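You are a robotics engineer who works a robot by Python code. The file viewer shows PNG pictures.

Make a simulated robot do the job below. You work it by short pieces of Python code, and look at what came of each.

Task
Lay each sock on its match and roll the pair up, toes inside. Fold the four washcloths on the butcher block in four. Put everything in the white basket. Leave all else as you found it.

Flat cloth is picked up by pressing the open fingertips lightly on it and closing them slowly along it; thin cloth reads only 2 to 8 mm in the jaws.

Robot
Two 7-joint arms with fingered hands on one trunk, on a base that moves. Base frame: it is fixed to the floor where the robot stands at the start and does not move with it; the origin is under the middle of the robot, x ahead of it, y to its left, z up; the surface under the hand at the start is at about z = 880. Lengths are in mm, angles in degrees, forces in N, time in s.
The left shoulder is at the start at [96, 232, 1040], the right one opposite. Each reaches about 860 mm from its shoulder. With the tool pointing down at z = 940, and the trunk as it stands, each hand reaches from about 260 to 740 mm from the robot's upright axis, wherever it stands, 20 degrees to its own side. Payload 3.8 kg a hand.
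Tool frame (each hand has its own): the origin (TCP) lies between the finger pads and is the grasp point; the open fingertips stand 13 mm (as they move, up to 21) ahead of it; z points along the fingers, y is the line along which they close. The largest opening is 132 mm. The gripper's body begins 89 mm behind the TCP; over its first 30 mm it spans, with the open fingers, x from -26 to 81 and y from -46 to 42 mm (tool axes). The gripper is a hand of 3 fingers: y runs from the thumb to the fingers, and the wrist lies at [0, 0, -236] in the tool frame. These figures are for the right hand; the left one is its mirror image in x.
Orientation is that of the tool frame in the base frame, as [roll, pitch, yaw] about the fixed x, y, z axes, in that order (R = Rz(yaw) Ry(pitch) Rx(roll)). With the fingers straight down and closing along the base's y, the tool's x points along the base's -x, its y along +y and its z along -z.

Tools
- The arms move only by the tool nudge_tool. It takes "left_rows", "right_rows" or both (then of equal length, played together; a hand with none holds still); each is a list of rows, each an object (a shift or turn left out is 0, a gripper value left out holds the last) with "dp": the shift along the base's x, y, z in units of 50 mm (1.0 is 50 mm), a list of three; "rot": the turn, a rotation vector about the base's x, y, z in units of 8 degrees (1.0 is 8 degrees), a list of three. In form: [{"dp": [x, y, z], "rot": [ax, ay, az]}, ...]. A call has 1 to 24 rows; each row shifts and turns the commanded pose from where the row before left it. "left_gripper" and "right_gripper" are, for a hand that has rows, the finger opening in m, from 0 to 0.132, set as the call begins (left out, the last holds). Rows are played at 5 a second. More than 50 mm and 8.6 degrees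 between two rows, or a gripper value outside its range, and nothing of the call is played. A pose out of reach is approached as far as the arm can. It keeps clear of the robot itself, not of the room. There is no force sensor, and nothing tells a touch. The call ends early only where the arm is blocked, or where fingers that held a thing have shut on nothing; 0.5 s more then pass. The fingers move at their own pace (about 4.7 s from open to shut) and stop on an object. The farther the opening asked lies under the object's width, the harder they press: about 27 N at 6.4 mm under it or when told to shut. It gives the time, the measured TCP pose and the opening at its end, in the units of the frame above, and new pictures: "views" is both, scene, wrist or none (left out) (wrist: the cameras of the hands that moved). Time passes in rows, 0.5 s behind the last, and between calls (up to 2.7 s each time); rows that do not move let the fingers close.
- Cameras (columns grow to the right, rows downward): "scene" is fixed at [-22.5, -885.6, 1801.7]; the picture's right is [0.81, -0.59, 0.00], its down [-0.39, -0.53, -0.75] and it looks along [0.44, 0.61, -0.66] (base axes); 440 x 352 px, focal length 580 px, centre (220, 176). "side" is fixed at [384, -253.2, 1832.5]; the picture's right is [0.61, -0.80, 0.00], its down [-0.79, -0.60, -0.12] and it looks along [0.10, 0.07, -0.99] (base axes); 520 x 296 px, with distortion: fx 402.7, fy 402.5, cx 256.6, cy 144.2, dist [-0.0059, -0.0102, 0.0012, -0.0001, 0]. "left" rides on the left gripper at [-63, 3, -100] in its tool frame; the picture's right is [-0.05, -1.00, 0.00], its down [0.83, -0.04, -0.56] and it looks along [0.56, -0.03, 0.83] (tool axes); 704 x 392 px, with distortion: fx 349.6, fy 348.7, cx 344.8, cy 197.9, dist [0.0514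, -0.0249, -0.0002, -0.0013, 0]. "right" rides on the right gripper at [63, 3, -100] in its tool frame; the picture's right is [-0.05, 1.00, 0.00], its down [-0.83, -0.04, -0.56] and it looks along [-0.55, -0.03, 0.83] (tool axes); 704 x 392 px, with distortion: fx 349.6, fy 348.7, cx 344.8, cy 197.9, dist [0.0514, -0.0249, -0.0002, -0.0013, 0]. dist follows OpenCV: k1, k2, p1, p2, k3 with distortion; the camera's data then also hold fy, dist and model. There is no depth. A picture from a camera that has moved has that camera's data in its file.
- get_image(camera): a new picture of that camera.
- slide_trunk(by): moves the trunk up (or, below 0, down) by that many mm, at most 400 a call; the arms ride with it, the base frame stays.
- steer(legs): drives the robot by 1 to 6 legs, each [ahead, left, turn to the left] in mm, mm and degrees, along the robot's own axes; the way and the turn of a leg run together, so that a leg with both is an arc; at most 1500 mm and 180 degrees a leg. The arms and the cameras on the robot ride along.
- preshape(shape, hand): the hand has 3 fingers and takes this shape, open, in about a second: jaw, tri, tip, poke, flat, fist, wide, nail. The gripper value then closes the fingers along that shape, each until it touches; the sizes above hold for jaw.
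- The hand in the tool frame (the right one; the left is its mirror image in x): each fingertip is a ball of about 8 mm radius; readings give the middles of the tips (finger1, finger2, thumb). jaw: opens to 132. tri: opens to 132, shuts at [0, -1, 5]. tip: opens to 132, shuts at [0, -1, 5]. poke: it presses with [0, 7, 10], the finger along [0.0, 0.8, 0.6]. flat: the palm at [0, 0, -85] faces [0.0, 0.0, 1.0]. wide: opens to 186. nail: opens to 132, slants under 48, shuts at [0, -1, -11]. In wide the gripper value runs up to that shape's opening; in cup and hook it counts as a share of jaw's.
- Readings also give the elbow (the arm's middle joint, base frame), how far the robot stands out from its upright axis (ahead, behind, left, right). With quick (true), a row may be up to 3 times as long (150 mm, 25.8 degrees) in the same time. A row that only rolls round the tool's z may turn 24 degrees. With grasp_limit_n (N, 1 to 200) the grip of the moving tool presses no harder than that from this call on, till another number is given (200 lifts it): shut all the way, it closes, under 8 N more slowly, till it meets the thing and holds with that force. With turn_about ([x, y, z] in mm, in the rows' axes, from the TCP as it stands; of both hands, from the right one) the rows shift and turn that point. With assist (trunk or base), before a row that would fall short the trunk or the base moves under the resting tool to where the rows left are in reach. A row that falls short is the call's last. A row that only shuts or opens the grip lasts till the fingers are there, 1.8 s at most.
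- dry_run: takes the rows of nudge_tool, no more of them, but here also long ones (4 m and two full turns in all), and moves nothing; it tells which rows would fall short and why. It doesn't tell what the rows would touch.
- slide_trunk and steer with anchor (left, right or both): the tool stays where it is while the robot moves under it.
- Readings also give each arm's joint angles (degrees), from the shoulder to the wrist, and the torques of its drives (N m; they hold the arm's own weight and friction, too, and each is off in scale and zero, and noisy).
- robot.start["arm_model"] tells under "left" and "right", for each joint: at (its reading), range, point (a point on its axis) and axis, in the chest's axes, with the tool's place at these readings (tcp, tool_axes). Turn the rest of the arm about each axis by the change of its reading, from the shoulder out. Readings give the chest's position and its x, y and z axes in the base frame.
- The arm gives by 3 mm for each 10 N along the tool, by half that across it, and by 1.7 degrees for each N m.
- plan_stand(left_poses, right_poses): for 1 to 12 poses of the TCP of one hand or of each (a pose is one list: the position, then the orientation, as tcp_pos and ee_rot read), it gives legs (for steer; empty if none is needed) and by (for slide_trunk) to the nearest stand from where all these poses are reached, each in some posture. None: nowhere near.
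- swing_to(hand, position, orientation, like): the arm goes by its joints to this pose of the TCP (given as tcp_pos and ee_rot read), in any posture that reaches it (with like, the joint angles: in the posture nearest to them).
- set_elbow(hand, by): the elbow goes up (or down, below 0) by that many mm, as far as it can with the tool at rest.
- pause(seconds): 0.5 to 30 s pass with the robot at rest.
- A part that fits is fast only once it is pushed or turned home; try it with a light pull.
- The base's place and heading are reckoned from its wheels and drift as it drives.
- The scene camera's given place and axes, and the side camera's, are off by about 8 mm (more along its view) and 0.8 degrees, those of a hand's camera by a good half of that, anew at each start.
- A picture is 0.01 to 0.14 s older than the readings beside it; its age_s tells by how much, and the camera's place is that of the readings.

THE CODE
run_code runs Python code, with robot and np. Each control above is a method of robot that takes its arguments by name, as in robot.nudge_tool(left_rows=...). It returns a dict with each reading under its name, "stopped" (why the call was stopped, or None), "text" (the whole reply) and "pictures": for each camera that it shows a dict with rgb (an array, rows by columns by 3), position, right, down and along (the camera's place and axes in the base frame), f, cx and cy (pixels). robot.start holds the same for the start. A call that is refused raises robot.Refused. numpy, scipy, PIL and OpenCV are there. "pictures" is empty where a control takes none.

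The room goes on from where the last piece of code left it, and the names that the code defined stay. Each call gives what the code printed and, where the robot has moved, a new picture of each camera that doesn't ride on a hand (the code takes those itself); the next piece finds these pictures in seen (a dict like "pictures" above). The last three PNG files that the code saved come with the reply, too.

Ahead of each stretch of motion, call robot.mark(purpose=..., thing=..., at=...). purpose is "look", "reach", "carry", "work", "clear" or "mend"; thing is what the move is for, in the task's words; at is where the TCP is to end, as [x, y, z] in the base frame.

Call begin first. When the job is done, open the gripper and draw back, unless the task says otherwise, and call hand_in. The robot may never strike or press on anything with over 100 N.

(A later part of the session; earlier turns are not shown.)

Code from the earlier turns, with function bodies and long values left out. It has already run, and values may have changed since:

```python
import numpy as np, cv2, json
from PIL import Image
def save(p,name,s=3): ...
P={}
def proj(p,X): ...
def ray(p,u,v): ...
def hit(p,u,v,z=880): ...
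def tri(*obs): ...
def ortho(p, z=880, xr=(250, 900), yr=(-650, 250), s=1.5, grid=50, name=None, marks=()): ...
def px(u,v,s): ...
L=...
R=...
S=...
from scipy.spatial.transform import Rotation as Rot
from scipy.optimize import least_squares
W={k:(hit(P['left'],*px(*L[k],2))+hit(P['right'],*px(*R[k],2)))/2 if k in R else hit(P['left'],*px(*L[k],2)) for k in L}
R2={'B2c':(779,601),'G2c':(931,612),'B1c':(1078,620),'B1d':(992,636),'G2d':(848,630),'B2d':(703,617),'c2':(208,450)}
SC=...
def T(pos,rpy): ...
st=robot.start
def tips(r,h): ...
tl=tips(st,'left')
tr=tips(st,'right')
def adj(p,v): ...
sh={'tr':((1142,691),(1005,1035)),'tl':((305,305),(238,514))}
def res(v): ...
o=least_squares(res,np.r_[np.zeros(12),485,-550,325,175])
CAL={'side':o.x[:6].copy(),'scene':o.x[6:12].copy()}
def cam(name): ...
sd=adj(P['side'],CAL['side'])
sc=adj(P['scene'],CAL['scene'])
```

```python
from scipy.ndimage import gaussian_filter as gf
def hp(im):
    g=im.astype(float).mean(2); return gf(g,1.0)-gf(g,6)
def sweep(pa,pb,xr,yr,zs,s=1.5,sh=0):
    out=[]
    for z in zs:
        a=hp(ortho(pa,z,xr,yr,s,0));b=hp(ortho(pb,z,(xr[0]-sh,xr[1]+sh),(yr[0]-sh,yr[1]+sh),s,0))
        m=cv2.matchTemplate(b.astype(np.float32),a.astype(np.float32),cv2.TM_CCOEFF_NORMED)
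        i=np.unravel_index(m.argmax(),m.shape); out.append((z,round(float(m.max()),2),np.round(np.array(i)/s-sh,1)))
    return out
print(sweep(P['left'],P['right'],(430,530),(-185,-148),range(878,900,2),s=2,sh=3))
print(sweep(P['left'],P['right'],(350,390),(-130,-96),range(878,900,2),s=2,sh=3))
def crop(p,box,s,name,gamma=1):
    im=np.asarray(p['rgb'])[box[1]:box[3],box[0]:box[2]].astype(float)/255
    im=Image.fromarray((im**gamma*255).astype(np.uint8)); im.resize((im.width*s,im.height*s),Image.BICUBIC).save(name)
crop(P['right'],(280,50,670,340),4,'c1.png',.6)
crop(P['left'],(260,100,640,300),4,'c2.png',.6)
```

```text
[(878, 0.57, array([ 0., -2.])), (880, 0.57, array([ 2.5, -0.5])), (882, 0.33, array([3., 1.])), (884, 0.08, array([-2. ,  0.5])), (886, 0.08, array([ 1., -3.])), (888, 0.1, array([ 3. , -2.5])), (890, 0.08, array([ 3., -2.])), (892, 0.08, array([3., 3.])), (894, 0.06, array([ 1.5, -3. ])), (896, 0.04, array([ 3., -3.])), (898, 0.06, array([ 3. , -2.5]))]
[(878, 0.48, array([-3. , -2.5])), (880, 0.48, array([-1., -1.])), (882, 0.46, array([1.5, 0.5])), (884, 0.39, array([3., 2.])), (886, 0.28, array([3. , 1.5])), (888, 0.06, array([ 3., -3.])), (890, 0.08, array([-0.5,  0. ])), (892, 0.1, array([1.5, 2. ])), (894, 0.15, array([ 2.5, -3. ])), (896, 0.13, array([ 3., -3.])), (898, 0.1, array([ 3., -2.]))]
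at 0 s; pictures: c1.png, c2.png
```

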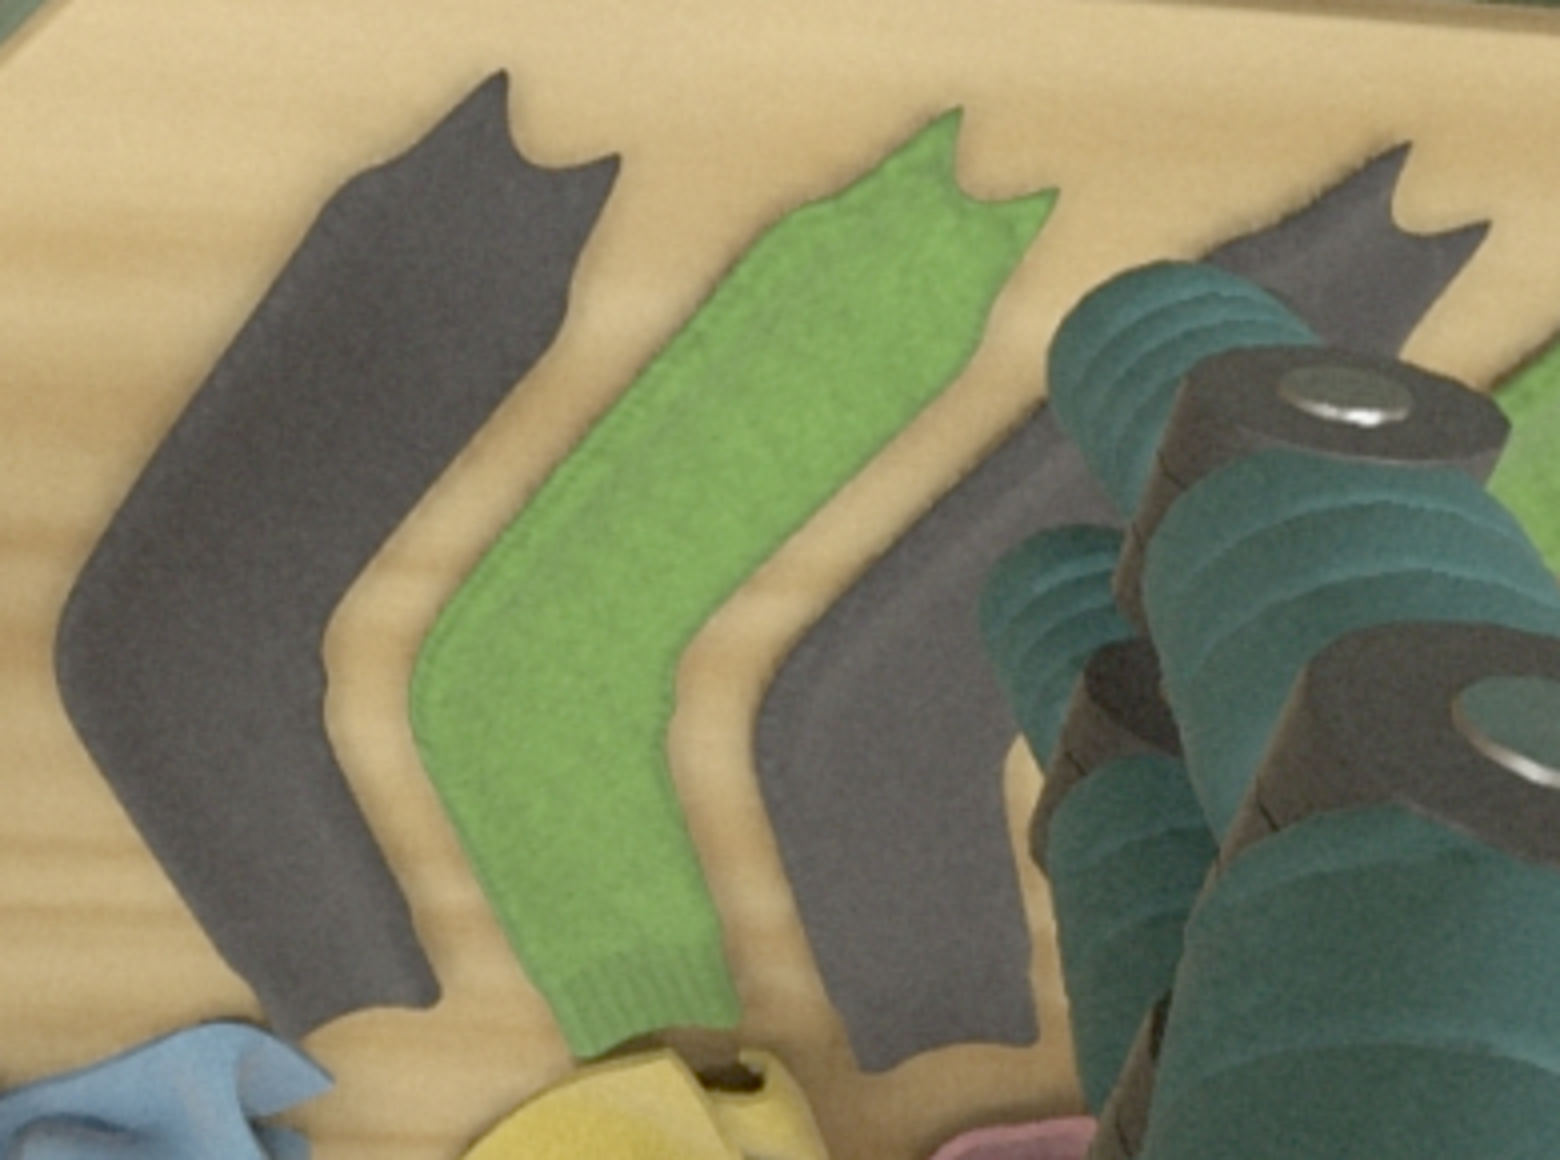

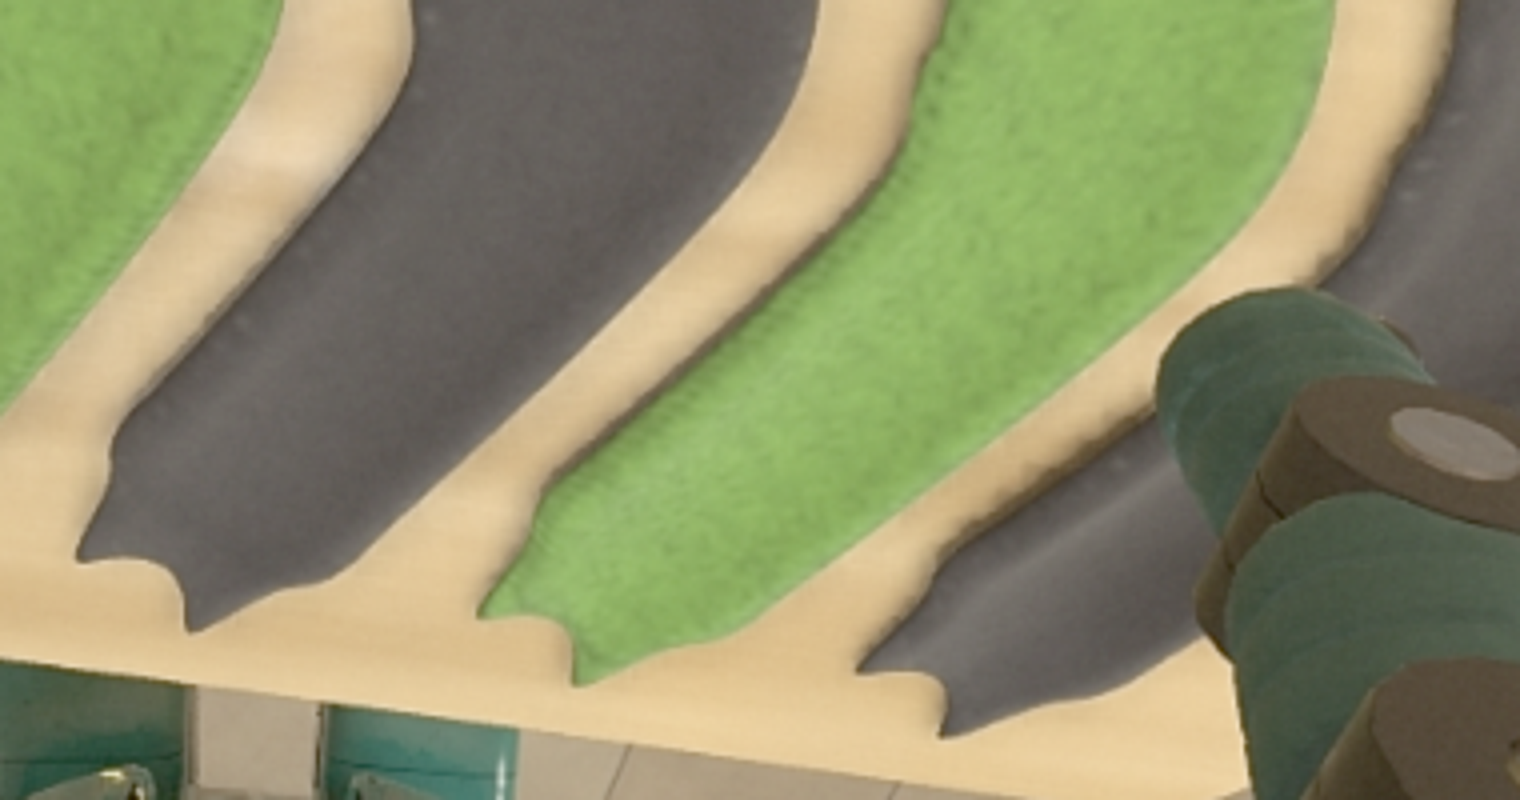

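```python
AM=robot.start['arm_model']
def fk(h,q,chest=None,full=False):
    m=AM[h]; Rm=np.eye(3); t=np.zeros(3); pts=[];axs=[]
    for i in range(7):
        a=np.array(m['axis'][i]);a=a/np.linalg.norm(a);p=np.array(m['point'][i])
        pts.append(Rm@p+t);axs.append(Rm@a)
        Ri=Rot.from_rotvec(a*np.radians(q[i]-m['at'][i])).as_matrix()
        t=t+Rm@(p-Ri@p); Rm=Rm@Ri
    tcp=Rm@np.array(m['tcp'])+t; Rt=Rm@Rot.from_matrix(np.array(m['tool_axes']).T).as_matrix()
    cp,cR=chest if chest is not None else chest_now()
    if full: return cp+cR@tcp,cR@Rt,np.array(pts)@cR.T+cp,np.array(axs)@cR.T
    return cp+cR@tcp,cR@Rt
LAST=dict(robot.start)
def chest_now(): return np.array(LAST['chest position']),np.array(LAST['chest axes']).T
for h in ('left','right'):
    p,Rm,pts,axs=fk(h,LAST[h+'_joint angles'],full=True);print(h,p.round(1),Rot.from_matrix(Rm).as_euler('xyz',degrees=True).round(1));print(pts.round())
def ik(h,p,Rm,q0,chest=None,w=.02):
    rg=np.array(AM[h]['range'])
    def f(q):
        a,b=fk(h,q,chest); return np.r_[a-p,np.degrees(Rot.from_matrix(b@Rm.T).as_rotvec())*3,(q-q0)*w]
    o=least_squares(f,np.clip(q0,rg[:,0]+1,rg[:,1]-1),bounds=(rg[:,0],rg[:,1]))
    return o.x,float(np.linalg.norm(o.fun[:6]))
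def ori(z,y):
    z=np.array(z,float);z/=np.linalg.norm(z);y=np.array(y,float);y=y-z*(y@z);y/=np.linalg.norm(y)
    return np.stack([np.cross(y,z),y,z],1)
def dirv(a): return np.array([np.cos(np.radians(a)),np.sin(np.radians(a)),0.])
def rotv(ax,deg): ax=np.array(ax,float);return Rot.from_rotvec(ax/np.linalg.norm(ax)*np.radians(deg)).as_matrix()
def down(ya,lean=0,toward=0):
    # fingers down, tool y at azimuth ya; the fingertips lean by `lean` toward azimuth `toward`
    Rm=ori([0,0,-1],dirv(ya))
    return rotv(np.cross([0,0,-1],dirv(toward)),lean)@Rm if lean else Rm
def meas(h,r=None):
    r=r or LAST; return T(r[h+'_tcp_pos'],r[h+'_ee_rot'])
CMD={h:meas(h) for h in ('left','right')}
def sync():
    for h in ('left','right'): CMD[h]=meas(h)
def ang(A,B): return np.degrees(Rot.from_matrix(A@B.T).magnitude())
def show(r=None):
    r=r or LAST
    print('t',r['time_s'],'stopped:',r['stopped'],'base',r['robot x, y, heading'],'chest',r['chest position'])
    for h in ('left','right'):
        p,Rm=meas(h,r)
        print(' ',h,p,'err',(p-CMD[h][0]).round(1),round(ang(Rm,CMD[h][1]),1),'open',r[h+'_opening'],'q',np.round(r[h+'_joint angles']).astype(int).tolist(),'tq',r[h+'_joint torques'][:4])
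def upd(r):
    LAST.update({k:v for k,v in r.items() if k!='pictures'}); return r
def build(wp,step=40,astep=7.5,start=None):
    # wp: list of dicts {'left':(p,R),'right':(p,R),'step':..,'n':..}; returns pose lists per hand
    cur={h:(start or CMD)[h] for h in ('left','right')}; out={'left':[],'right':[]}; used=set()
    for w in wp:
        tg={}
        for h in cur:
            if h in w:
                used.add(h); p,Rm=w[h]; tg[h]=(cur[h][0] if p is None else np.array(p,float),cur[h][1] if Rm is None else Rm)
            else: tg[h]=cur[h]
        n=max([1,w.get('n',1)]+[int(np.ceil(max(np.linalg.norm(tg[h][0]-cur[h][0])/w.get('step',step),ang(tg[h][1],cur[h][1])/w.get('astep',astep))-1e-6)) for h in cur])
        for i in range(1,n+1):
            for h in cur:
                rv=Rot.from_matrix(tg[h][1]@cur[h][1].T).as_rotvec()
                out[h].append((cur[h][0]+(tg[h][0]-cur[h][0])*i/n,Rot.from_rotvec(rv*i/n).as_matrix()@cur[h][1]))
        cur=tg
    return {h:out[h] for h in used}
def torows(poses,start):
    rows=[];p0,R0=start
    for p,Rm in poses:
        rows.append({'dp':((p-p0)/50).tolist(),'rot':(np.degrees(Rot.from_matrix(Rm@R0.T).as_rotvec())/8).tolist()});p0,R0=p,Rm
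    return rows
def play(ps,lg=None,rg=None,quiet=False,**kw):
    n=len(next(iter(ps.values())));k=int(np.ceil(n/24));m=int(np.ceil(n/k))
    for i in range(0,n,m):
        a={h+'_rows':torows(ps[h][i:i+m],CMD[h]) for h in ps}
        if i==0:
            if lg is not None:a['left_gripper']=lg/1000
            if rg is not None:a['right_gripper']=rg/1000
        r=upd(robot.nudge_tool(**a,**kw))
        for h in ps: CMD[h]=ps[h][i:i+m][-1]
        short=any(np.linalg.norm(meas(h)[0]-CMD[h][0])>12 or ang(meas(h)[1],CMD[h][1])>6 for h in ps)
        if r['stopped'] or short:
            show();print(r['text'][:600]);sync();raise RuntimeError('stopped')
    if not quiet: show()
    return r
def go(wp,lg=None,rg=None,step=40,astep=7.5,**kw):
    wp=list(wp)
    if lg is not None and not any('left' in w for w in wp): wp[0]=dict(wp[0],left=(None,None))
    if rg is not None and not any('right' in w for w in wp): wp[0]=dict(wp[0],right=(None,None))
    return play(build(wp,step,astep),lg,rg,**kw)
def dry(wp):
    ps=build(wp,1e4,90)
    r=robot.dry_run(**{h+'_rows':torows(ps[h],CMD[h]) for h in ps}); print(r['text']); return r
def eul(Rm): return Rot.from_matrix(Rm).as_euler('xyz',degrees=True).tolist()
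r=dry([{'left':((612,72,950),down(18,15,0)),'right':((385,92,950),down(149))},
       {'left':((612,72,895),None),'right':((385,92,895),None)},
       {'left':((587,-128,950),None),'right':((360,-108,950),None)},
       {'left':((587,-128,895),None),'right':((360,-108,895),None)},
       {'left':((575,-228,895),None),'right':((347,-208,895),None)}])
print(r.keys())
```

```text
left [ 509.8  -17.3 1044.1] [ 1.799e+02  1.000e-01 -1.795e+02]
[[  68.  174. 1013.]
 [  95.  231. 1040.]
 [ 176.  242. 1093.]
 [ 368.  238. 1215.]
 [ 428.  165. 1246.]
 [ 509.  -17. 1280.]
 [ 509.  -17. 1225.]]
right [ 285.  -242.6 1096.1] [179.9  -0.5 179.9]
[[  68. -174. 1013.]
 [  84. -241. 1011.]
 [  83. -312. 1077.]
 [ 101. -461. 1248.]
 [ 166. -400. 1292.]
 [ 287. -243. 1333.]
 [ 287. -243. 1278.]]
left hand would fall short: row 5 (row 5: the arm is stretched; short by 5.0 mm and 0.0 degrees; no clear posture reaches the last pose from here; it does with the base 100.0 mm ahead and 0.0 to the left; it does with the tool turned by [-7.0, -13.0, -2.0] degrees about the base axes; with assist the robot looks for a place from which the rows are in reach)
right hand would fall short: row 1, 2, 3, 4 (row 1: joint 2 at its end (1 is at the shoulder); short by 229.0 mm and 36.0 degrees; another posture of the arm reaches the last pose; with assist the robot looks for a place from which the rows are in reach)
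left fingertips at the last pose, as now bent (base frame): [[648.0, -217.0, 909.0], [641.0, -194.0, 907.0], [507.0, -251.0, 873.0]]
right fingertips at the last pose, as now bent (base frame): [[277.0, -180.0, 890.0], [290.0, -160.0, 890.0], [411.0, -247.0, 891.0]]
dict_keys(['stopped', 'text', 'left hand would fall short', 'right hand would fall short', 'left fingertips at the last pose, as now bent (base frame)', 'right fingertips at the last pose, as now bent (base frame)', 'pictures'])
at 0 s; pictures: scene, side
```

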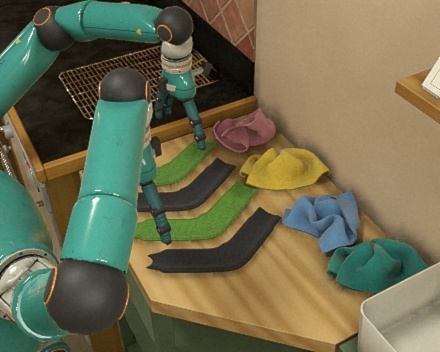

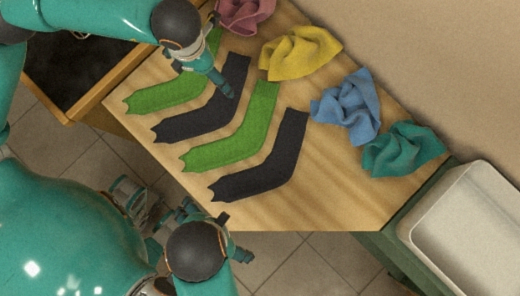

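```python
def margin(h,q):
    rg=np.array(AM[h]['range']); return np.minimum(q-rg[:,0],rg[:,1]-q)
def best(h,p,Rm,chest=None,seeds=None,ret=False):
    rg=np.array(AM[h]['range']);mid=rg.mean(1);half=(rg[:,1]-rg[:,0])/2
    sg=1 if h=='right' else -1; out=[]
    for s in seeds or [[120,40,70*sg,80,60*sg,90,j7] for j7 in (-110,0,110)]:
        def f(q):
            a,b=fk(h,q,chest); return np.r_[a-p,np.degrees(Rot.from_matrix(b@Rm.T).as_rotvec())*3,1.0*np.exp(-margin(h,q)/25)]
        o=least_squares(f,np.clip(np.array(s,float),rg[:,0]+1,rg[:,1]-1),bounds=(rg[:,0],rg[:,1]),max_nfev=80)
        out.append((o.cost,o.x,np.linalg.norm(o.fun[:6])))
    c,q,e=min(out,key=lambda t:t[0])
    if not ret: print(h,np.round(p),'q',q.round(),'minmargin',margin(h,q).min().round(),'err',round(e,1),'elbow',fk(h,q,chest,True)[2][3].round())
    return q
def mkchest(x,y,z,pitch,yaw=0): return np.array([x,y,z],float),rotv([0,0,1],yaw)@rotv([0,1,0],pitch)
for ch in (None,mkchest(30,0,1124,18)):
    print(ch)
    for p in [(385,92,895),(360,-108,895),(360,-108,980)]:
        for a in (149,-31): best('right',np.array(p,float),down(a),ch)
    for p in [(612,72,895),(587,-128,895)]:
        for a in (18,198): best('left',np.array(p,float),down(a),ch)
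print(robot.plan_stand(left_poses=[[612,72,895]+eul(down(18)),[575,-228,895]+eul(down(18))],right_poses=[[385,92,895]+eul(down(149)),[347,-208,895]+eul(down(149))])['text'])
```

```text
None
right [385.  92. 895.] q [141.  31. -82. 100. -70.  84. 129.] minmargin 29.0 err 0.0 elbow [ 399. -206. 1151.]
right [385.  92. 895.] q [ 162.  -23.  147.   52.   66.  112. -136.] minmargin 0.0 err 105.2 elbow [ 268.   26. 1134.]
right [ 360. -108.  895.] q [135.  68. -79. 132. -68.  85. 124.] minmargin 12.0 err 0.0 elbow [ 348. -406. 1146.]
right [ 360. -108.  895.] q [170. -23. 136. 122.  69.  96. 157.] minmargin 0.0 err 68.7 elbow [ 243.   27. 1168.]
right [ 360. -108.  980.] q [143.  69. -74. 125. -57.  94. 120.] minmargin 19.0 err 0.0 elbow [ 331. -404. 1180.]
right [ 360. -108.  980.] q [170. -23. 120. 114.  61. 112. 158.] minmargin 0.0 err 70.7 elbow [ 240.   25. 1176.]
left [612.  72. 895.] q [ 137.   44.  -95.   68.  -68.   87. -112.] minmargin 28.0 err 0.0 elbow [ 401.  284. 1136.]
left [612.  72. 895.] q [137.  44. -95.  68. -68.  87.  68.] minmargin 28.0 err 0.0 elbow [ 401.  284. 1136.]
left [ 587. -128.  895.] q [ 140.    8.  -95.   29.  -63.   92. -112.] minmargin 23.0 err 0.0 elbow [ 376.   82. 1106.]
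left [ 587. -128.  895.] q [140.   7. -95.  29. -63.  92.  68.] minmargin 23.0 err 0.0 elbow [ 375.   82. 1107.]
(array([  30.,    0., 1124.]), array([[ 0.95105652,  0.        ,  0.30901699],
       [ 0.        ,  1.        ,  0.        ],
       [-0.30901699,  0.        ,  0.95105652]]))
right [385.  92. 895.] q [119. -23. 147.   2.  52. 113.  76.] minmargin 0.0 err 102.5 elbow [ 312.  -16. 1106.]
right [385.  92. 895.] q [ 119.  -23.  147.    2.   52.  113. -104.] minmargin 0.0 err 102.4 elbow [ 312.  -16. 1106.]
right [ 360. -108.  895.] q [151. -23. 147. 123.  82.  85. -29.] minmargin 0.0 err 68.9 elbow [ 254.   18. 1242.]
right [ 360. -108.  895.] q [151. -23. 147. 123.  82.  85. 151.] minmargin 0.0 err 68.9 elbow [ 254.   18. 1242.]
right [ 360. -108.  980.] q [126.  65. -88. 129. -70.  77. 119.] minmargin 15.0 err 0.0 elbow [ 321. -399. 1271.]
right [ 360. -108.  980.] q [166. -23. 147. 123.  71.  87. 159.] minmargin 0.0 err 52.1 elbow [ 201.   28. 1292.]
left [612.  72. 895.] q [ 115.   36.  -96.   62.  -71.   77. -115.] minmargin 38.0 err 0.0 elbow [ 393.  269. 1187.]
left [612.  72. 895.] q [115.  36. -97.  62. -70.  77.  65.] minmargin 38.0 err 0.0 elbow [ 393.  268. 1188.]
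left [ 587. -128.  895.] q [ 117.   -6.  -89.   11.  -73.   87. -121.] minmargin 9.0 err 2.5 elbow [ 340.   48. 1135.]
left [ 587. -128.  895.] q [117.  -6. -92.  11. -70.  87.  59.] minmargin 9.0 err 2.6 elbow [ 340.   48. 1135.]
legs: [[0.0, 0.0, -30.0]]
by: 100.0
at 0 s; pictures: scene, side
```

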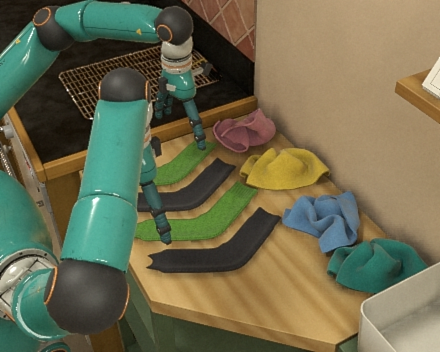

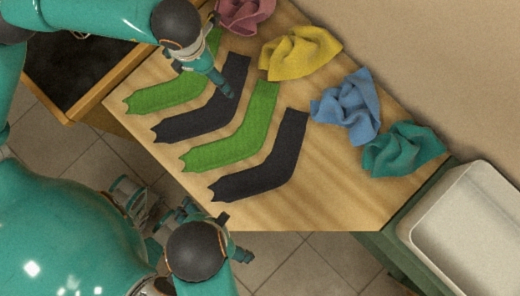

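```python
def best(h,p,Rm,chest=None,seeds=None,ret=False):
    rg=np.array(AM[h]['range']); out=[];p=np.array(p,float)
    for s in seeds or [[130,45,-85,90,-65,85,j7] for j7 in (-110,0,110)]:
        def f(q):
            a,b=fk(h,q,chest); return np.r_[a-p,np.degrees(Rot.from_matrix(b@Rm.T).as_rotvec())*3,1.0*np.exp(-margin(h,q)/25)]
        o=least_squares(f,np.clip(np.array(s,float),rg[:,0]+1,rg[:,1]-1),bounds=(rg[:,0],rg[:,1]),max_nfev=80)
        out.append((o.cost,o.x,np.linalg.norm(o.fun[:6])))
    c,q,e=min(out,key=lambda t:t[0])
    if not ret: print(h,np.round(p),'q',q.round(),'minmargin',margin(h,q).min().round(),'err',round(e,1),'elbow',fk(h,q,chest,True)[2][3].round())
    return q
r=dry([{'left':((560,30,1000),down(50)),'right':((400,-200,980),down(110))},
       {'left':((602,58,930),down(17)),'right':((387,90,930),down(146))}])
qr=best('right',(387,90,940),down(146))
q0=np.array(LAST['right_joint angles'])
for t in np.linspace(0,1,9):
    p,Rm,pts,_=fk('right',q0+(qr-q0)*t,full=True);print(p.round(),Rm[:,2].round(2),pts[3].round())
```

```text
right hand would fall short: row 2 (row 2: joint 2 at its end (1 is at the shoulder); short by 217.0 mm and 27.0 degrees; another posture of the arm reaches the last pose; with assist the robot looks for a place from which the rows are in reach)
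left fingertips at the last pose, as now bent (base frame): [[676.0, 68.0, 925.0], [669.0, 91.0, 925.0], [530.0, 36.0, 926.0]]
right fingertips at the last pose, as now bent (base frame): [[319.0, 121.0, 925.0], [332.0, 141.0, 925.0], [449.0, 48.0, 926.0]]
right [387.  90. 940.] q [145.  33. -79.  97. -65.  88. 130.] minmargin 25.0 err 0.0 elbow [ 390. -209. 1174.]
[ 285. -243. 1096.] [-0.01  0.   -1.  ] [ 101. -461. 1248.]
[ 318. -271. 1094.] [ 0.05  0.24 -0.97] [ 111. -510. 1189.]
[ 356. -275. 1079.] [ 0.05  0.44 -0.9 ] [ 148. -536. 1131.]
[ 395. -247. 1058.] [-0.01  0.56 -0.83] [ 206. -534. 1084.]
[ 425. -188. 1038.] [-0.11  0.6  -0.79] [ 274. -505. 1060.]
[ 436. -108. 1021.] [-0.2   0.55 -0.81] [ 337. -451. 1062.]
[ 426.  -25. 1002.] [-0.24  0.42 -0.88] [ 383. -378. 1087.]
[404.  44. 974.] [-0.18  0.22 -0.96] [ 402. -295. 1128.]
[387.  90. 940.] [-0.  0. -1.] [ 390. -209. 1174.]
at 0 s; pictures: scene, side
```

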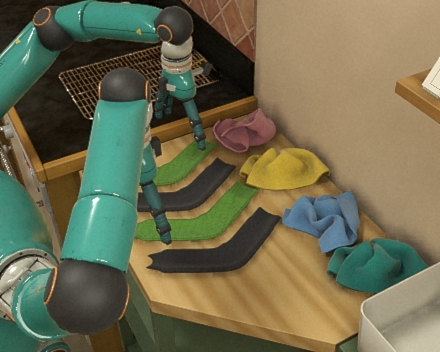

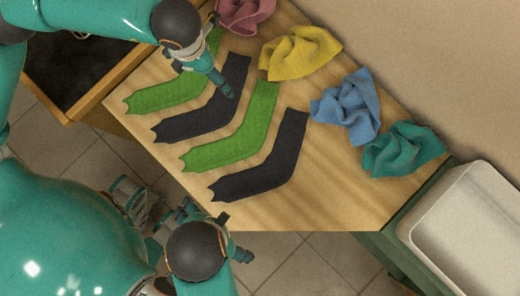

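```python
robot.mark(purpose='reach',thing='green sock (cuff end)',at=[602,58,935])
go([{'left':((565,28,1000),down(52))},{'left':((602,58,935),down(17))}],lg=40,rg=40)
robot.mark(purpose='reach',thing='green sock (toe end)',at=[387,90,945])
qr=best('right',(387,90,945),down(146))
r=upd(robot.swing_to(hand='right',position=[387,90,945],orientation=eul(down(146)),like=qr.tolist()))
CMD['right']=(np.array([387,90,945.]),down(146));show()
print(r['left_fingertips'],r['right_fingertips'])
A={h:cam(h) for h in ('left','right')}
def pair(a,b,name,s=1.3):
    im=np.vstack([a['rgb'],b['rgb']]).astype(np.uint8);Image.fromarray(im).resize((int(im.shape[1]*s),int(im.shape[0]*s)),Image.LANCZOS).save(name)
pair(A['left'],A['right'],'w.png',1.5)
```

```text
t 2.7 stopped: None base [-1.9, 2.0, 0.1] chest [51.1, -0.2, 1024.1]
  left [602.3  58.5 934.4] err [ 0.3  0.5 -0.6] 0.3 open 39.8 q [135, 43, -83, 67, -73, 96, -110] tq [16.95, 4.15, 4.92, -1.44]
  right [ 285.2 -242.4 1096. ] err [0. 0. 0.] 0.0 open 39.8 q [47, 137, 30, 116, -29, 102, 142] tq [2.61, 4.23, 4.32, -6.61]
right [387.  90. 945.] q [145.  33. -79.  97. -65.  89. 129.] minmargin 25.0 err 0.0 elbow [ 388. -209. 1177.]
Traceback (most recent call last):
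  File "code9", line 6, in <module>
    r=upd(robot.swing_to(hand='right',position=[387,90,945],orientation=eul(down(146)),like=qr.tolist()))
          ~~~~~~~~~~~~~~^^^^^^^^^^^^^^^^^^^^^^^^^^^^^^^^^^^^^^^^^^^^^^^^^^^^^^^^^^^^^^^^^^^^^^^^^^^^^^^^
Refused: it found no way there; nothing moved
at 3 s; pictures: scene, side
```

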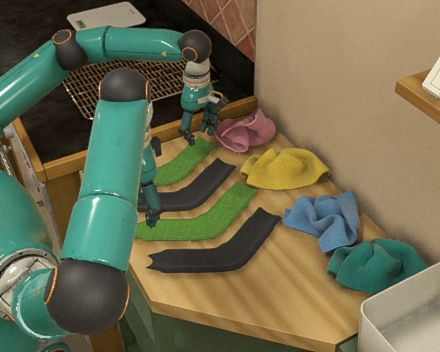

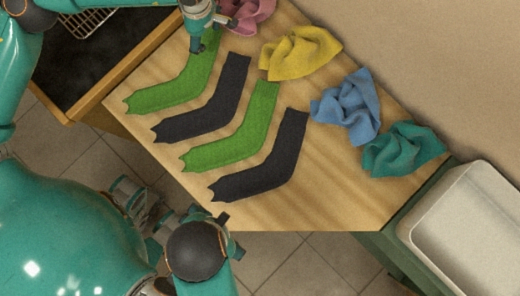

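```python
pm=np.array([410,-110,1010.]);Rm_=down(118)
qr=best('right',pm,Rm_)
r=upd(robot.swing_to(hand='right',position=pm.tolist(),orientation=eul(Rm_),like=qr.tolist()))
CMD['right']=(pm,Rm_);show()
A0={h:cam(h) for h in ('left','right')}
r=dry([{'right':((387,90,935),down(146))},{'right':((387,90,895),down(146))}])
```

```text
right [ 410. -110. 1010.] q [148.  68. -80. 112. -57.  96. 141.] minmargin 19.0 err 0.0 elbow [ 328. -393. 1197.]
t 6.7 stopped: None base [-1.9, 2.0, 0.1] chest [51.2, -0.1, 1023.8]
  left [602.2  58.  934.7] err [ 0.2  0.  -0.3] 0.2 open 39.8 q [135, 43, -83, 67, -73, 96, -110] tq [16.93, 3.89, 4.91, -1.17]
  right [ 410.1 -109.7 1009.4] err [ 0.1  0.3 -0.6] 0.2 open 39.8 q [147, 67, -79, 112, -57, 97, 141] tq [10.03, 0.76, 7.63, -4.42]
every row is in reach
right fingertips at the last pose, as now bent (base frame): [[358.0, 95.0, 890.0], [371.0, 115.0, 890.0], [411.0, 74.0, 891.0]]
at 7 s; pictures: scene, side
```

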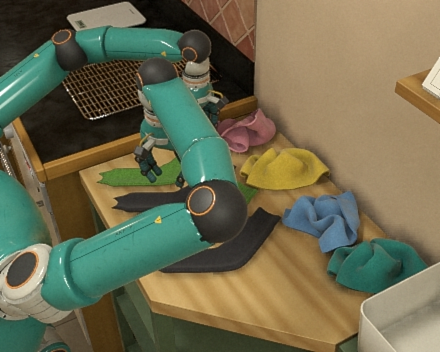

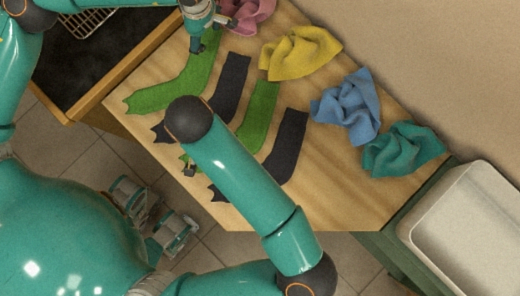

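```python
r=go([{'right':((392,60,955),down(142))},{'right':((387,90,915),down(146)),'left':((602,58,915),None)}])
print(r['left_fingertips'],r['right_fingertips'])
A={h:cam(h) for h in ('left','right')}
def pair(a,b,name,s=1.3):
    im=np.vstack([a['rgb'],b['rgb']]).astype(np.uint8);Image.fromarray(im).resize((int(im.shape[1]*s),int(im.shape[0]*s)),Image.LANCZOS).save(name)
pair(A['left'],A['right'],'w.png',1.7)
mk=list(tips(r,'left'))+list(tips(r,'right'))
ims=[ortho(p,881,(300,700),(-60,180),2,marks=mk) for p in (A['left'],A['right'],A0['right'])]
Image.fromarray(np.hstack(ims)).save('o.png')
```

```text
t 8.5 stopped: None base [-1.9, 2.1, 0.1] chest [51.3, -0.1, 1023.4]
  left [602.3  58.4 915.1] err [0.3 0.4 0.1] 0.2 open 39.8 q [133, 44, -84, 69, -74, 94, -109] tq [16.71, 3.53, 4.93, -1.6]
  right [386.8  89.9 915.2] err [-0.2 -0.1  0.2] 0.3 open 39.8 q [143, 32, -81, 99, -67, 86, 131] tq [11.59, 3.58, 8.62, -2.68]
[[-11.9, 28.4, 6.2], [12.1, 28.3, 6.2], [0.5, -29.4, 4.0]] [[12.0, 26.3, 4.9], [-12.0, 26.7, 5.2], [-0.4, -29.0, 4.0]]
at 8 s; pictures: scene, side, w.png, o.png
```

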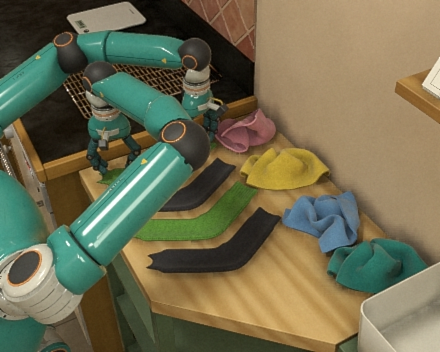

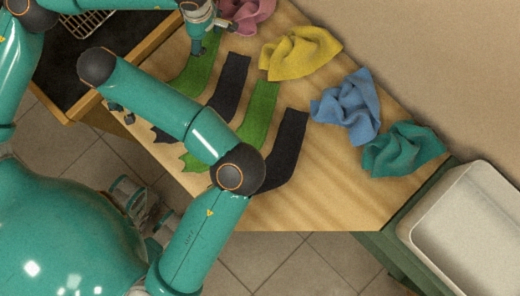

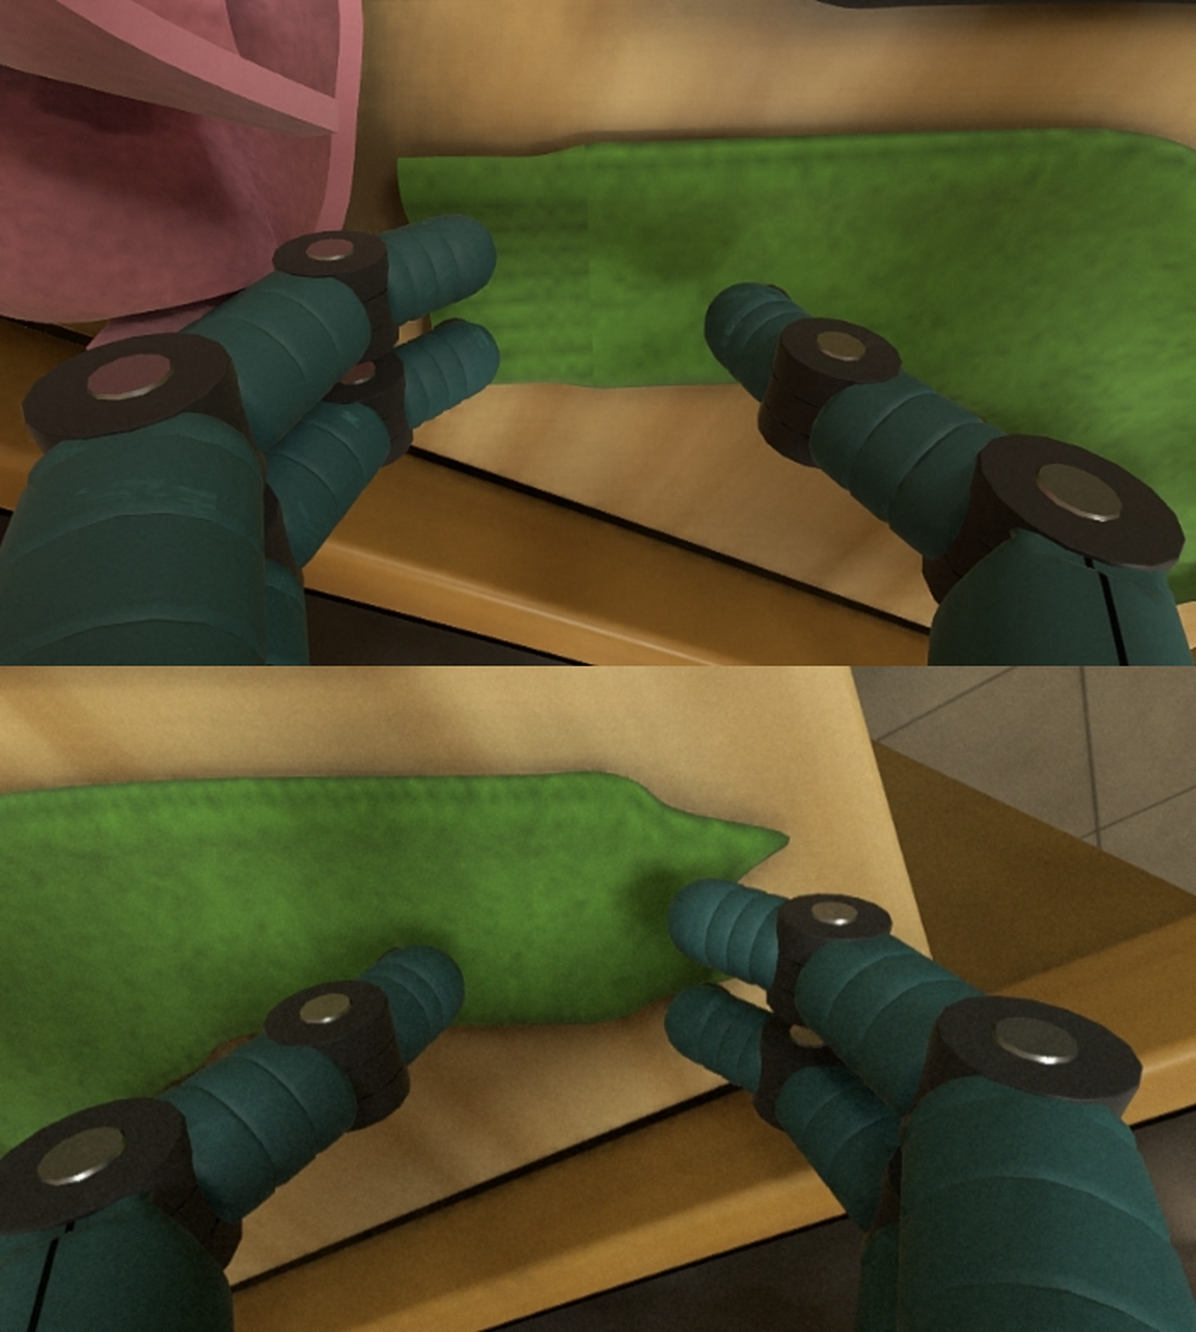

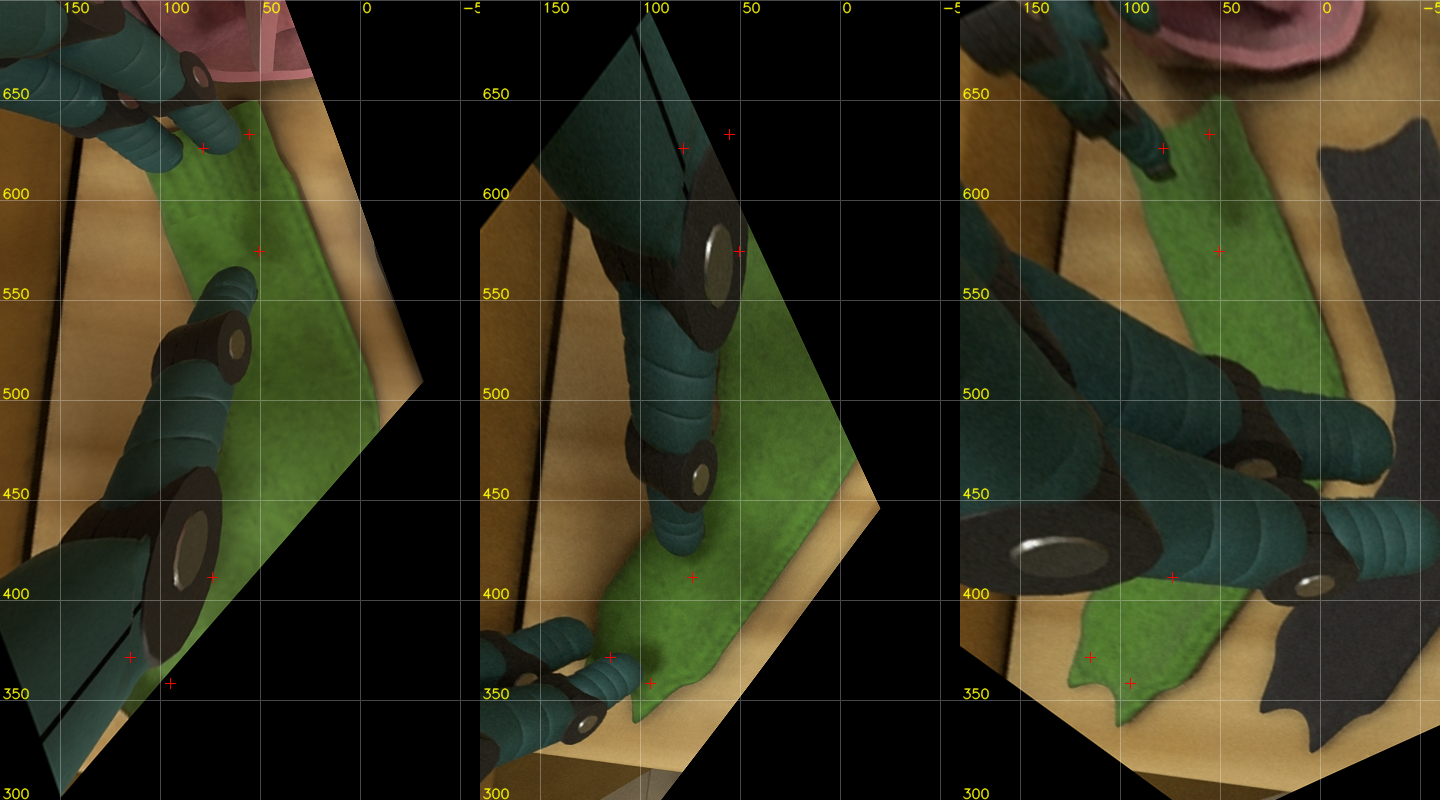

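```python
def jac(h,q):
    p,Rm,pts,axs=fk(h,q,full=True); return np.array([np.cross(axs[i],(p-pts[i])/1000) for i in range(7)])
def rd(h): return np.array(LAST[h+'_joint torques']),np.array(LAST[h+'_fingertips'])
go([{'right':((390,87,898),None),'left':((601,61,898),None)}],step=10)
ref={h:rd(h) for h in ('left','right')}
def force(h):
    J=jac(h,LAST[h+'_joint angles']);dt=rd(h)[0]-ref[h][0]
    return (-np.linalg.lstsq(J,dt,rcond=None)[0]).round(1)
def rep(hs=('left','right')):
    for h in hs: print(h,'cmd z',CMD[h][0][2].round(1),'err',(meas(h)[0]-CMD[h][0]).round(1),'F',force(h),'open',LAST[h+'_opening'],'tips',LAST[h+'_fingertips'])
rep()
for z in (895,892.5):
    go([{'right':((390,87,z),None),'left':((601,61,z),None)}],quiet=True);rep()
B={h:cam(h) for h in ('left','right')};pair(B['left'],B['right'],'w.png',1.5)
```

```text
t 9.4 stopped: None base [-1.9, 2.0, 0.1] chest [51.2, -0.2, 1023.4]
  left [601.   60.8 898.1] err [ 0.  -0.2  0.1] 0.2 open 39.8 q [132, 44, -84, 71, -75, 92, -108] tq [16.87, 4.28, 5.05, -1.15]
  right [389.7  86.6 897.8] err [-0.3 -0.4 -0.2] 0.3 open 39.8 q [141, 32, -82, 100, -69, 84, 131] tq [11.54, 3.68, 8.36, -2.53]
left cmd z 898.0 err [ 0.  -0.2  0.1] F [-0. -0. -0.] open 39.8 tips [[-11.9, 28.4, 6.2], [12.1, 28.3, 6.2], [0.5, -29.4, 4.0]]
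right cmd z 898.0 err [-0.3 -0.4 -0.2] F [-0. -0. -0.] open 39.8 tips [[12.0, 26.3, 4.9], [-12.0, 26.7, 5.2], [-0.4, -29.0, 4.0]]
left cmd z 895.0 err [ 0.2 -0.4  0.5] F [0.5 0.1 0.9] open 39.8 tips [[-11.9, 28.4, 6.2], [12.1, 28.3, 6.2], [0.5, -29.4, 4.0]]
right cmd z 895.0 err [-0.4 -0.4  0.1] F [ 0.4 -0.9  0.7] open 39.8 tips [[12.0, 26.3, 4.9], [-12.0, 26.7, 5.2], [-0.4, -29.0, 4.0]]
left cmd z 892.5 err [ 0.4 -0.3  2.3] F [-0.1  0.6  3. ] open 41.1 tips [[-11.6, 27.6, 5.5], [11.8, 27.8, 5.4], [0.5, -29.4, 4.0]]
right cmd z 892.5 err [-0.5 -0.1 -0.1] F [ 0.3 -0.1 -0.9] open 39.8 tips [[12.0, 26.3, 4.9], [-12.0, 26.7, 5.2], [-0.4, -29.0, 4.0]]
at 11 s; pictures: scene, side, w.png
```

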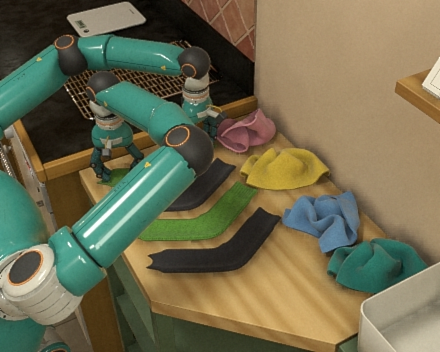

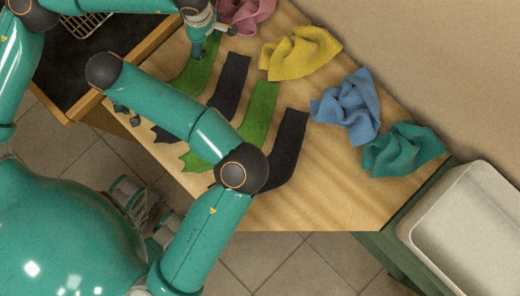

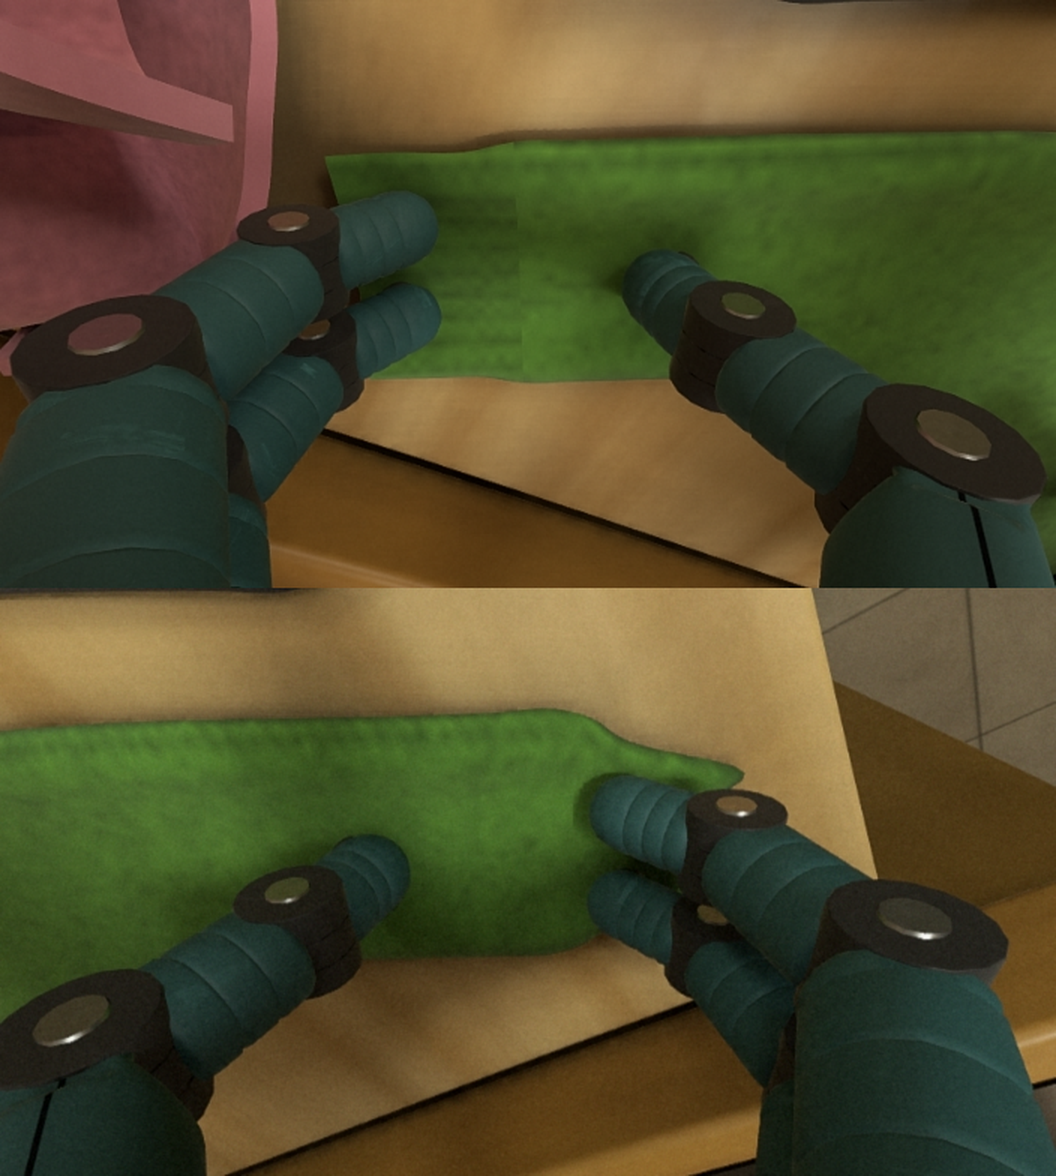

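```python
go([{'right':((390,87,889.5),None),'left':((601,61,890.5),None)}],quiet=True);rep()
```

```text
left cmd z 890.5 err [ 0.6 -0.2  4. ] F [0.5 0.6 6.4] open 41.5 tips [[-11.6, 27.6, 5.5], [12.3, 28.5, 4.2], [0.5, -29.4, 4.0]]
right cmd z 889.5 err [-0.5 -0.1  1.2] F [1.1 0.1 1.4] open 39.8 tips [[12.0, 26.3, 4.9], [-12.0, 26.7, 5.2], [-0.4, -29.0, 4.0]]
at 11 s; pictures: scene, side
```

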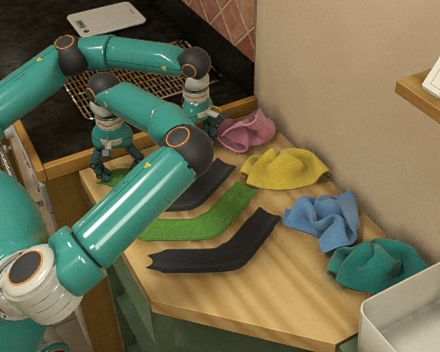

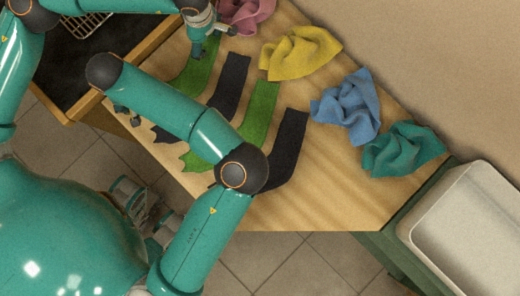

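```python
go([{'right':((390,87,887.5),None),'left':((601,61,890.5),None)},{'n':7}],lg=0,rg=0,grasp_limit_n=15);rep()
def wr(name='w.png',s=1.4):
    global B
    B={h:cam(h) for h in ('left','right')};pair(B['left'],B['right'],name,s)
wr()
```

```text
t 13.4 stopped: None base [-1.9, 2.0, 0.1] chest [50.9, -0.1, 1023.4]
  left [601.   61.  894.3] err [0.  0.  3.8] 0.1 open 5.1 q [131, 44, -84, 71, -75, 92, -108] tq [13.91, 3.25, 3.17, -0.71]
  right [390.   87.2 890.6] err [0.  0.2 3.1] 0.4 open 4.8 q [140, 32, -83, 100, -70, 84, 132] tq [10.01, 2.19, 5.81, -1.23]
left cmd z 890.5 err [0.  0.  3.8] F [-0.   0.2  5.9] open 5.1 tips [[-12.1, 1.9, 4.2], [11.0, 4.5, 5.0], [0.4, -17.0, 4.1]]
right cmd z 887.5 err [0.  0.2 3.1] F [1.4 0.8 6.1] open 4.8 tips [[12.6, 3.8, 5.0], [-12.4, 2.9, 4.9], [0.2, -19.3, 3.2]]
at 14 s; pictures: scene, side, w.png
```

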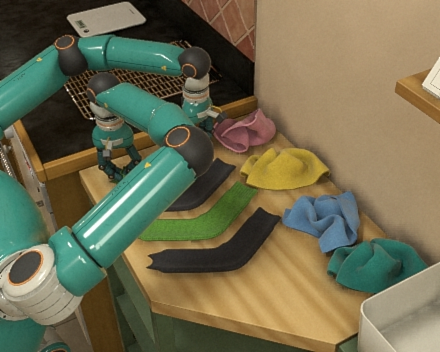

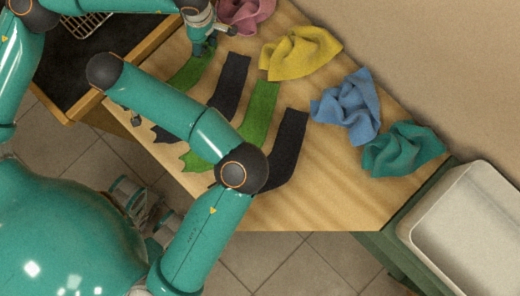

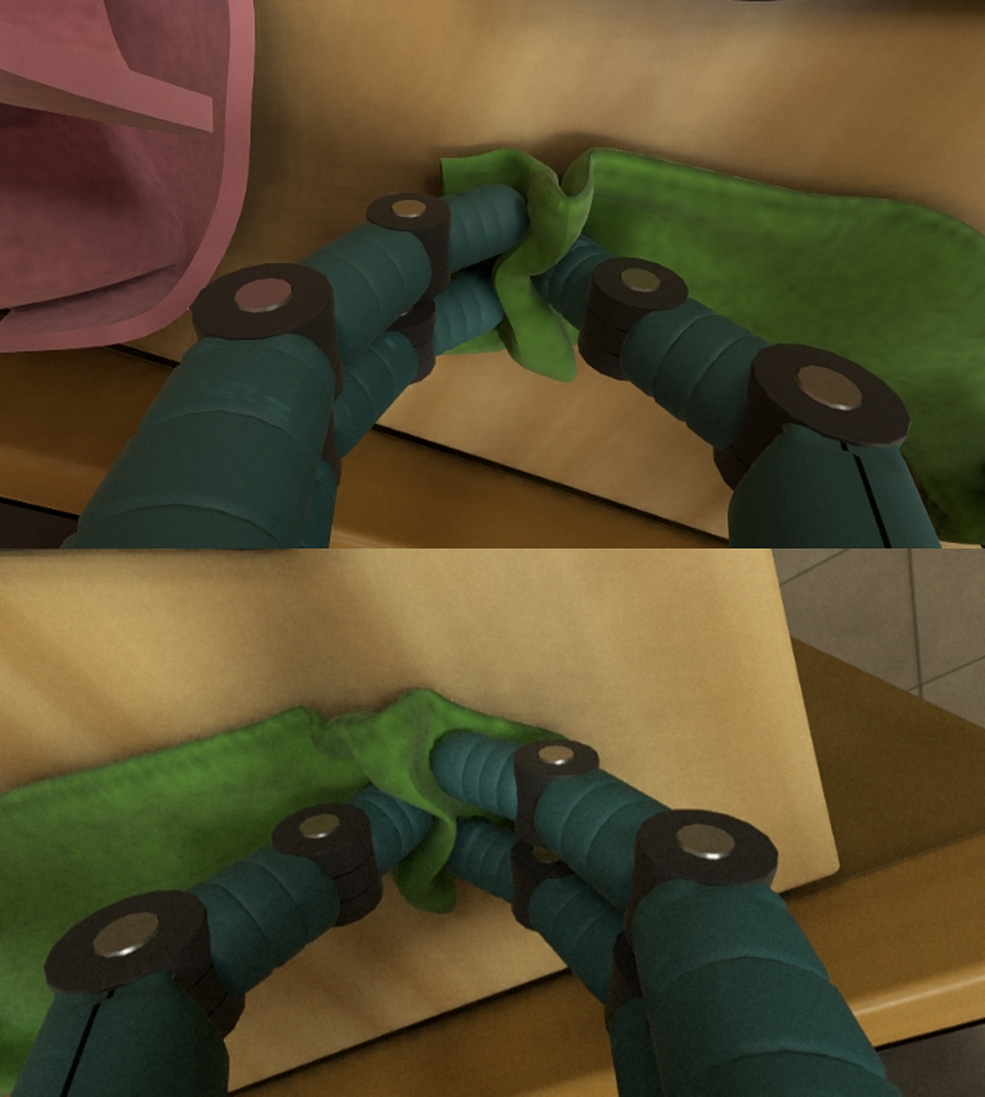

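```python
uL=dirv(17);uR=dirv(146);off=np.array([-25.5,-201.5,0])
pL=np.array([601,61,0])-12.4*uL;pR=np.array([390,87,0])-9.7*uR
Z=lambda z:np.array([0,0,z],float)
robot.mark(purpose='carry',thing='green sock',at=(pR+off+Z(897)).tolist())
go([{'left':(pL+Z(925),None),'right':(pR+Z(921),None),'step':20},
    {'left':(pL+off*.15+Z(960),None),'right':(pR+off*.15+Z(956),None),'step':25},
    {'left':(pL+off*.9+Z(960),None),'right':(pR+off*.9+Z(956),None),'step':30},
    {'left':(pL+off+Z(955),None),'right':(pR+off+Z(951),None),'step':15}])
wr();save(cam('scene'),'scene.png',2.5)
```

```text
t 17.1 stopped: None base [-1.9, 2.0, 0.1] chest [51.4, 0.1, 1023.6]
  left [ 563.8 -143.7  954.4] err [ 0.2  0.4 -0.6] 0.1 open 3.4 q [144, 4, -82, 23, -72, 101, -112] tq [17.34, 6.53, 1.82, -1.51]
  right [ 372.2 -119.7  950.9] err [-0.3  0.2 -0.1] 0.3 open 2.0 q [140, 71, -76, 126, -61, 91, 121] tq [8.75, 1.06, 7.48, -3.37]
at 17 s; pictures: scene, side, w.png, scene.png
```

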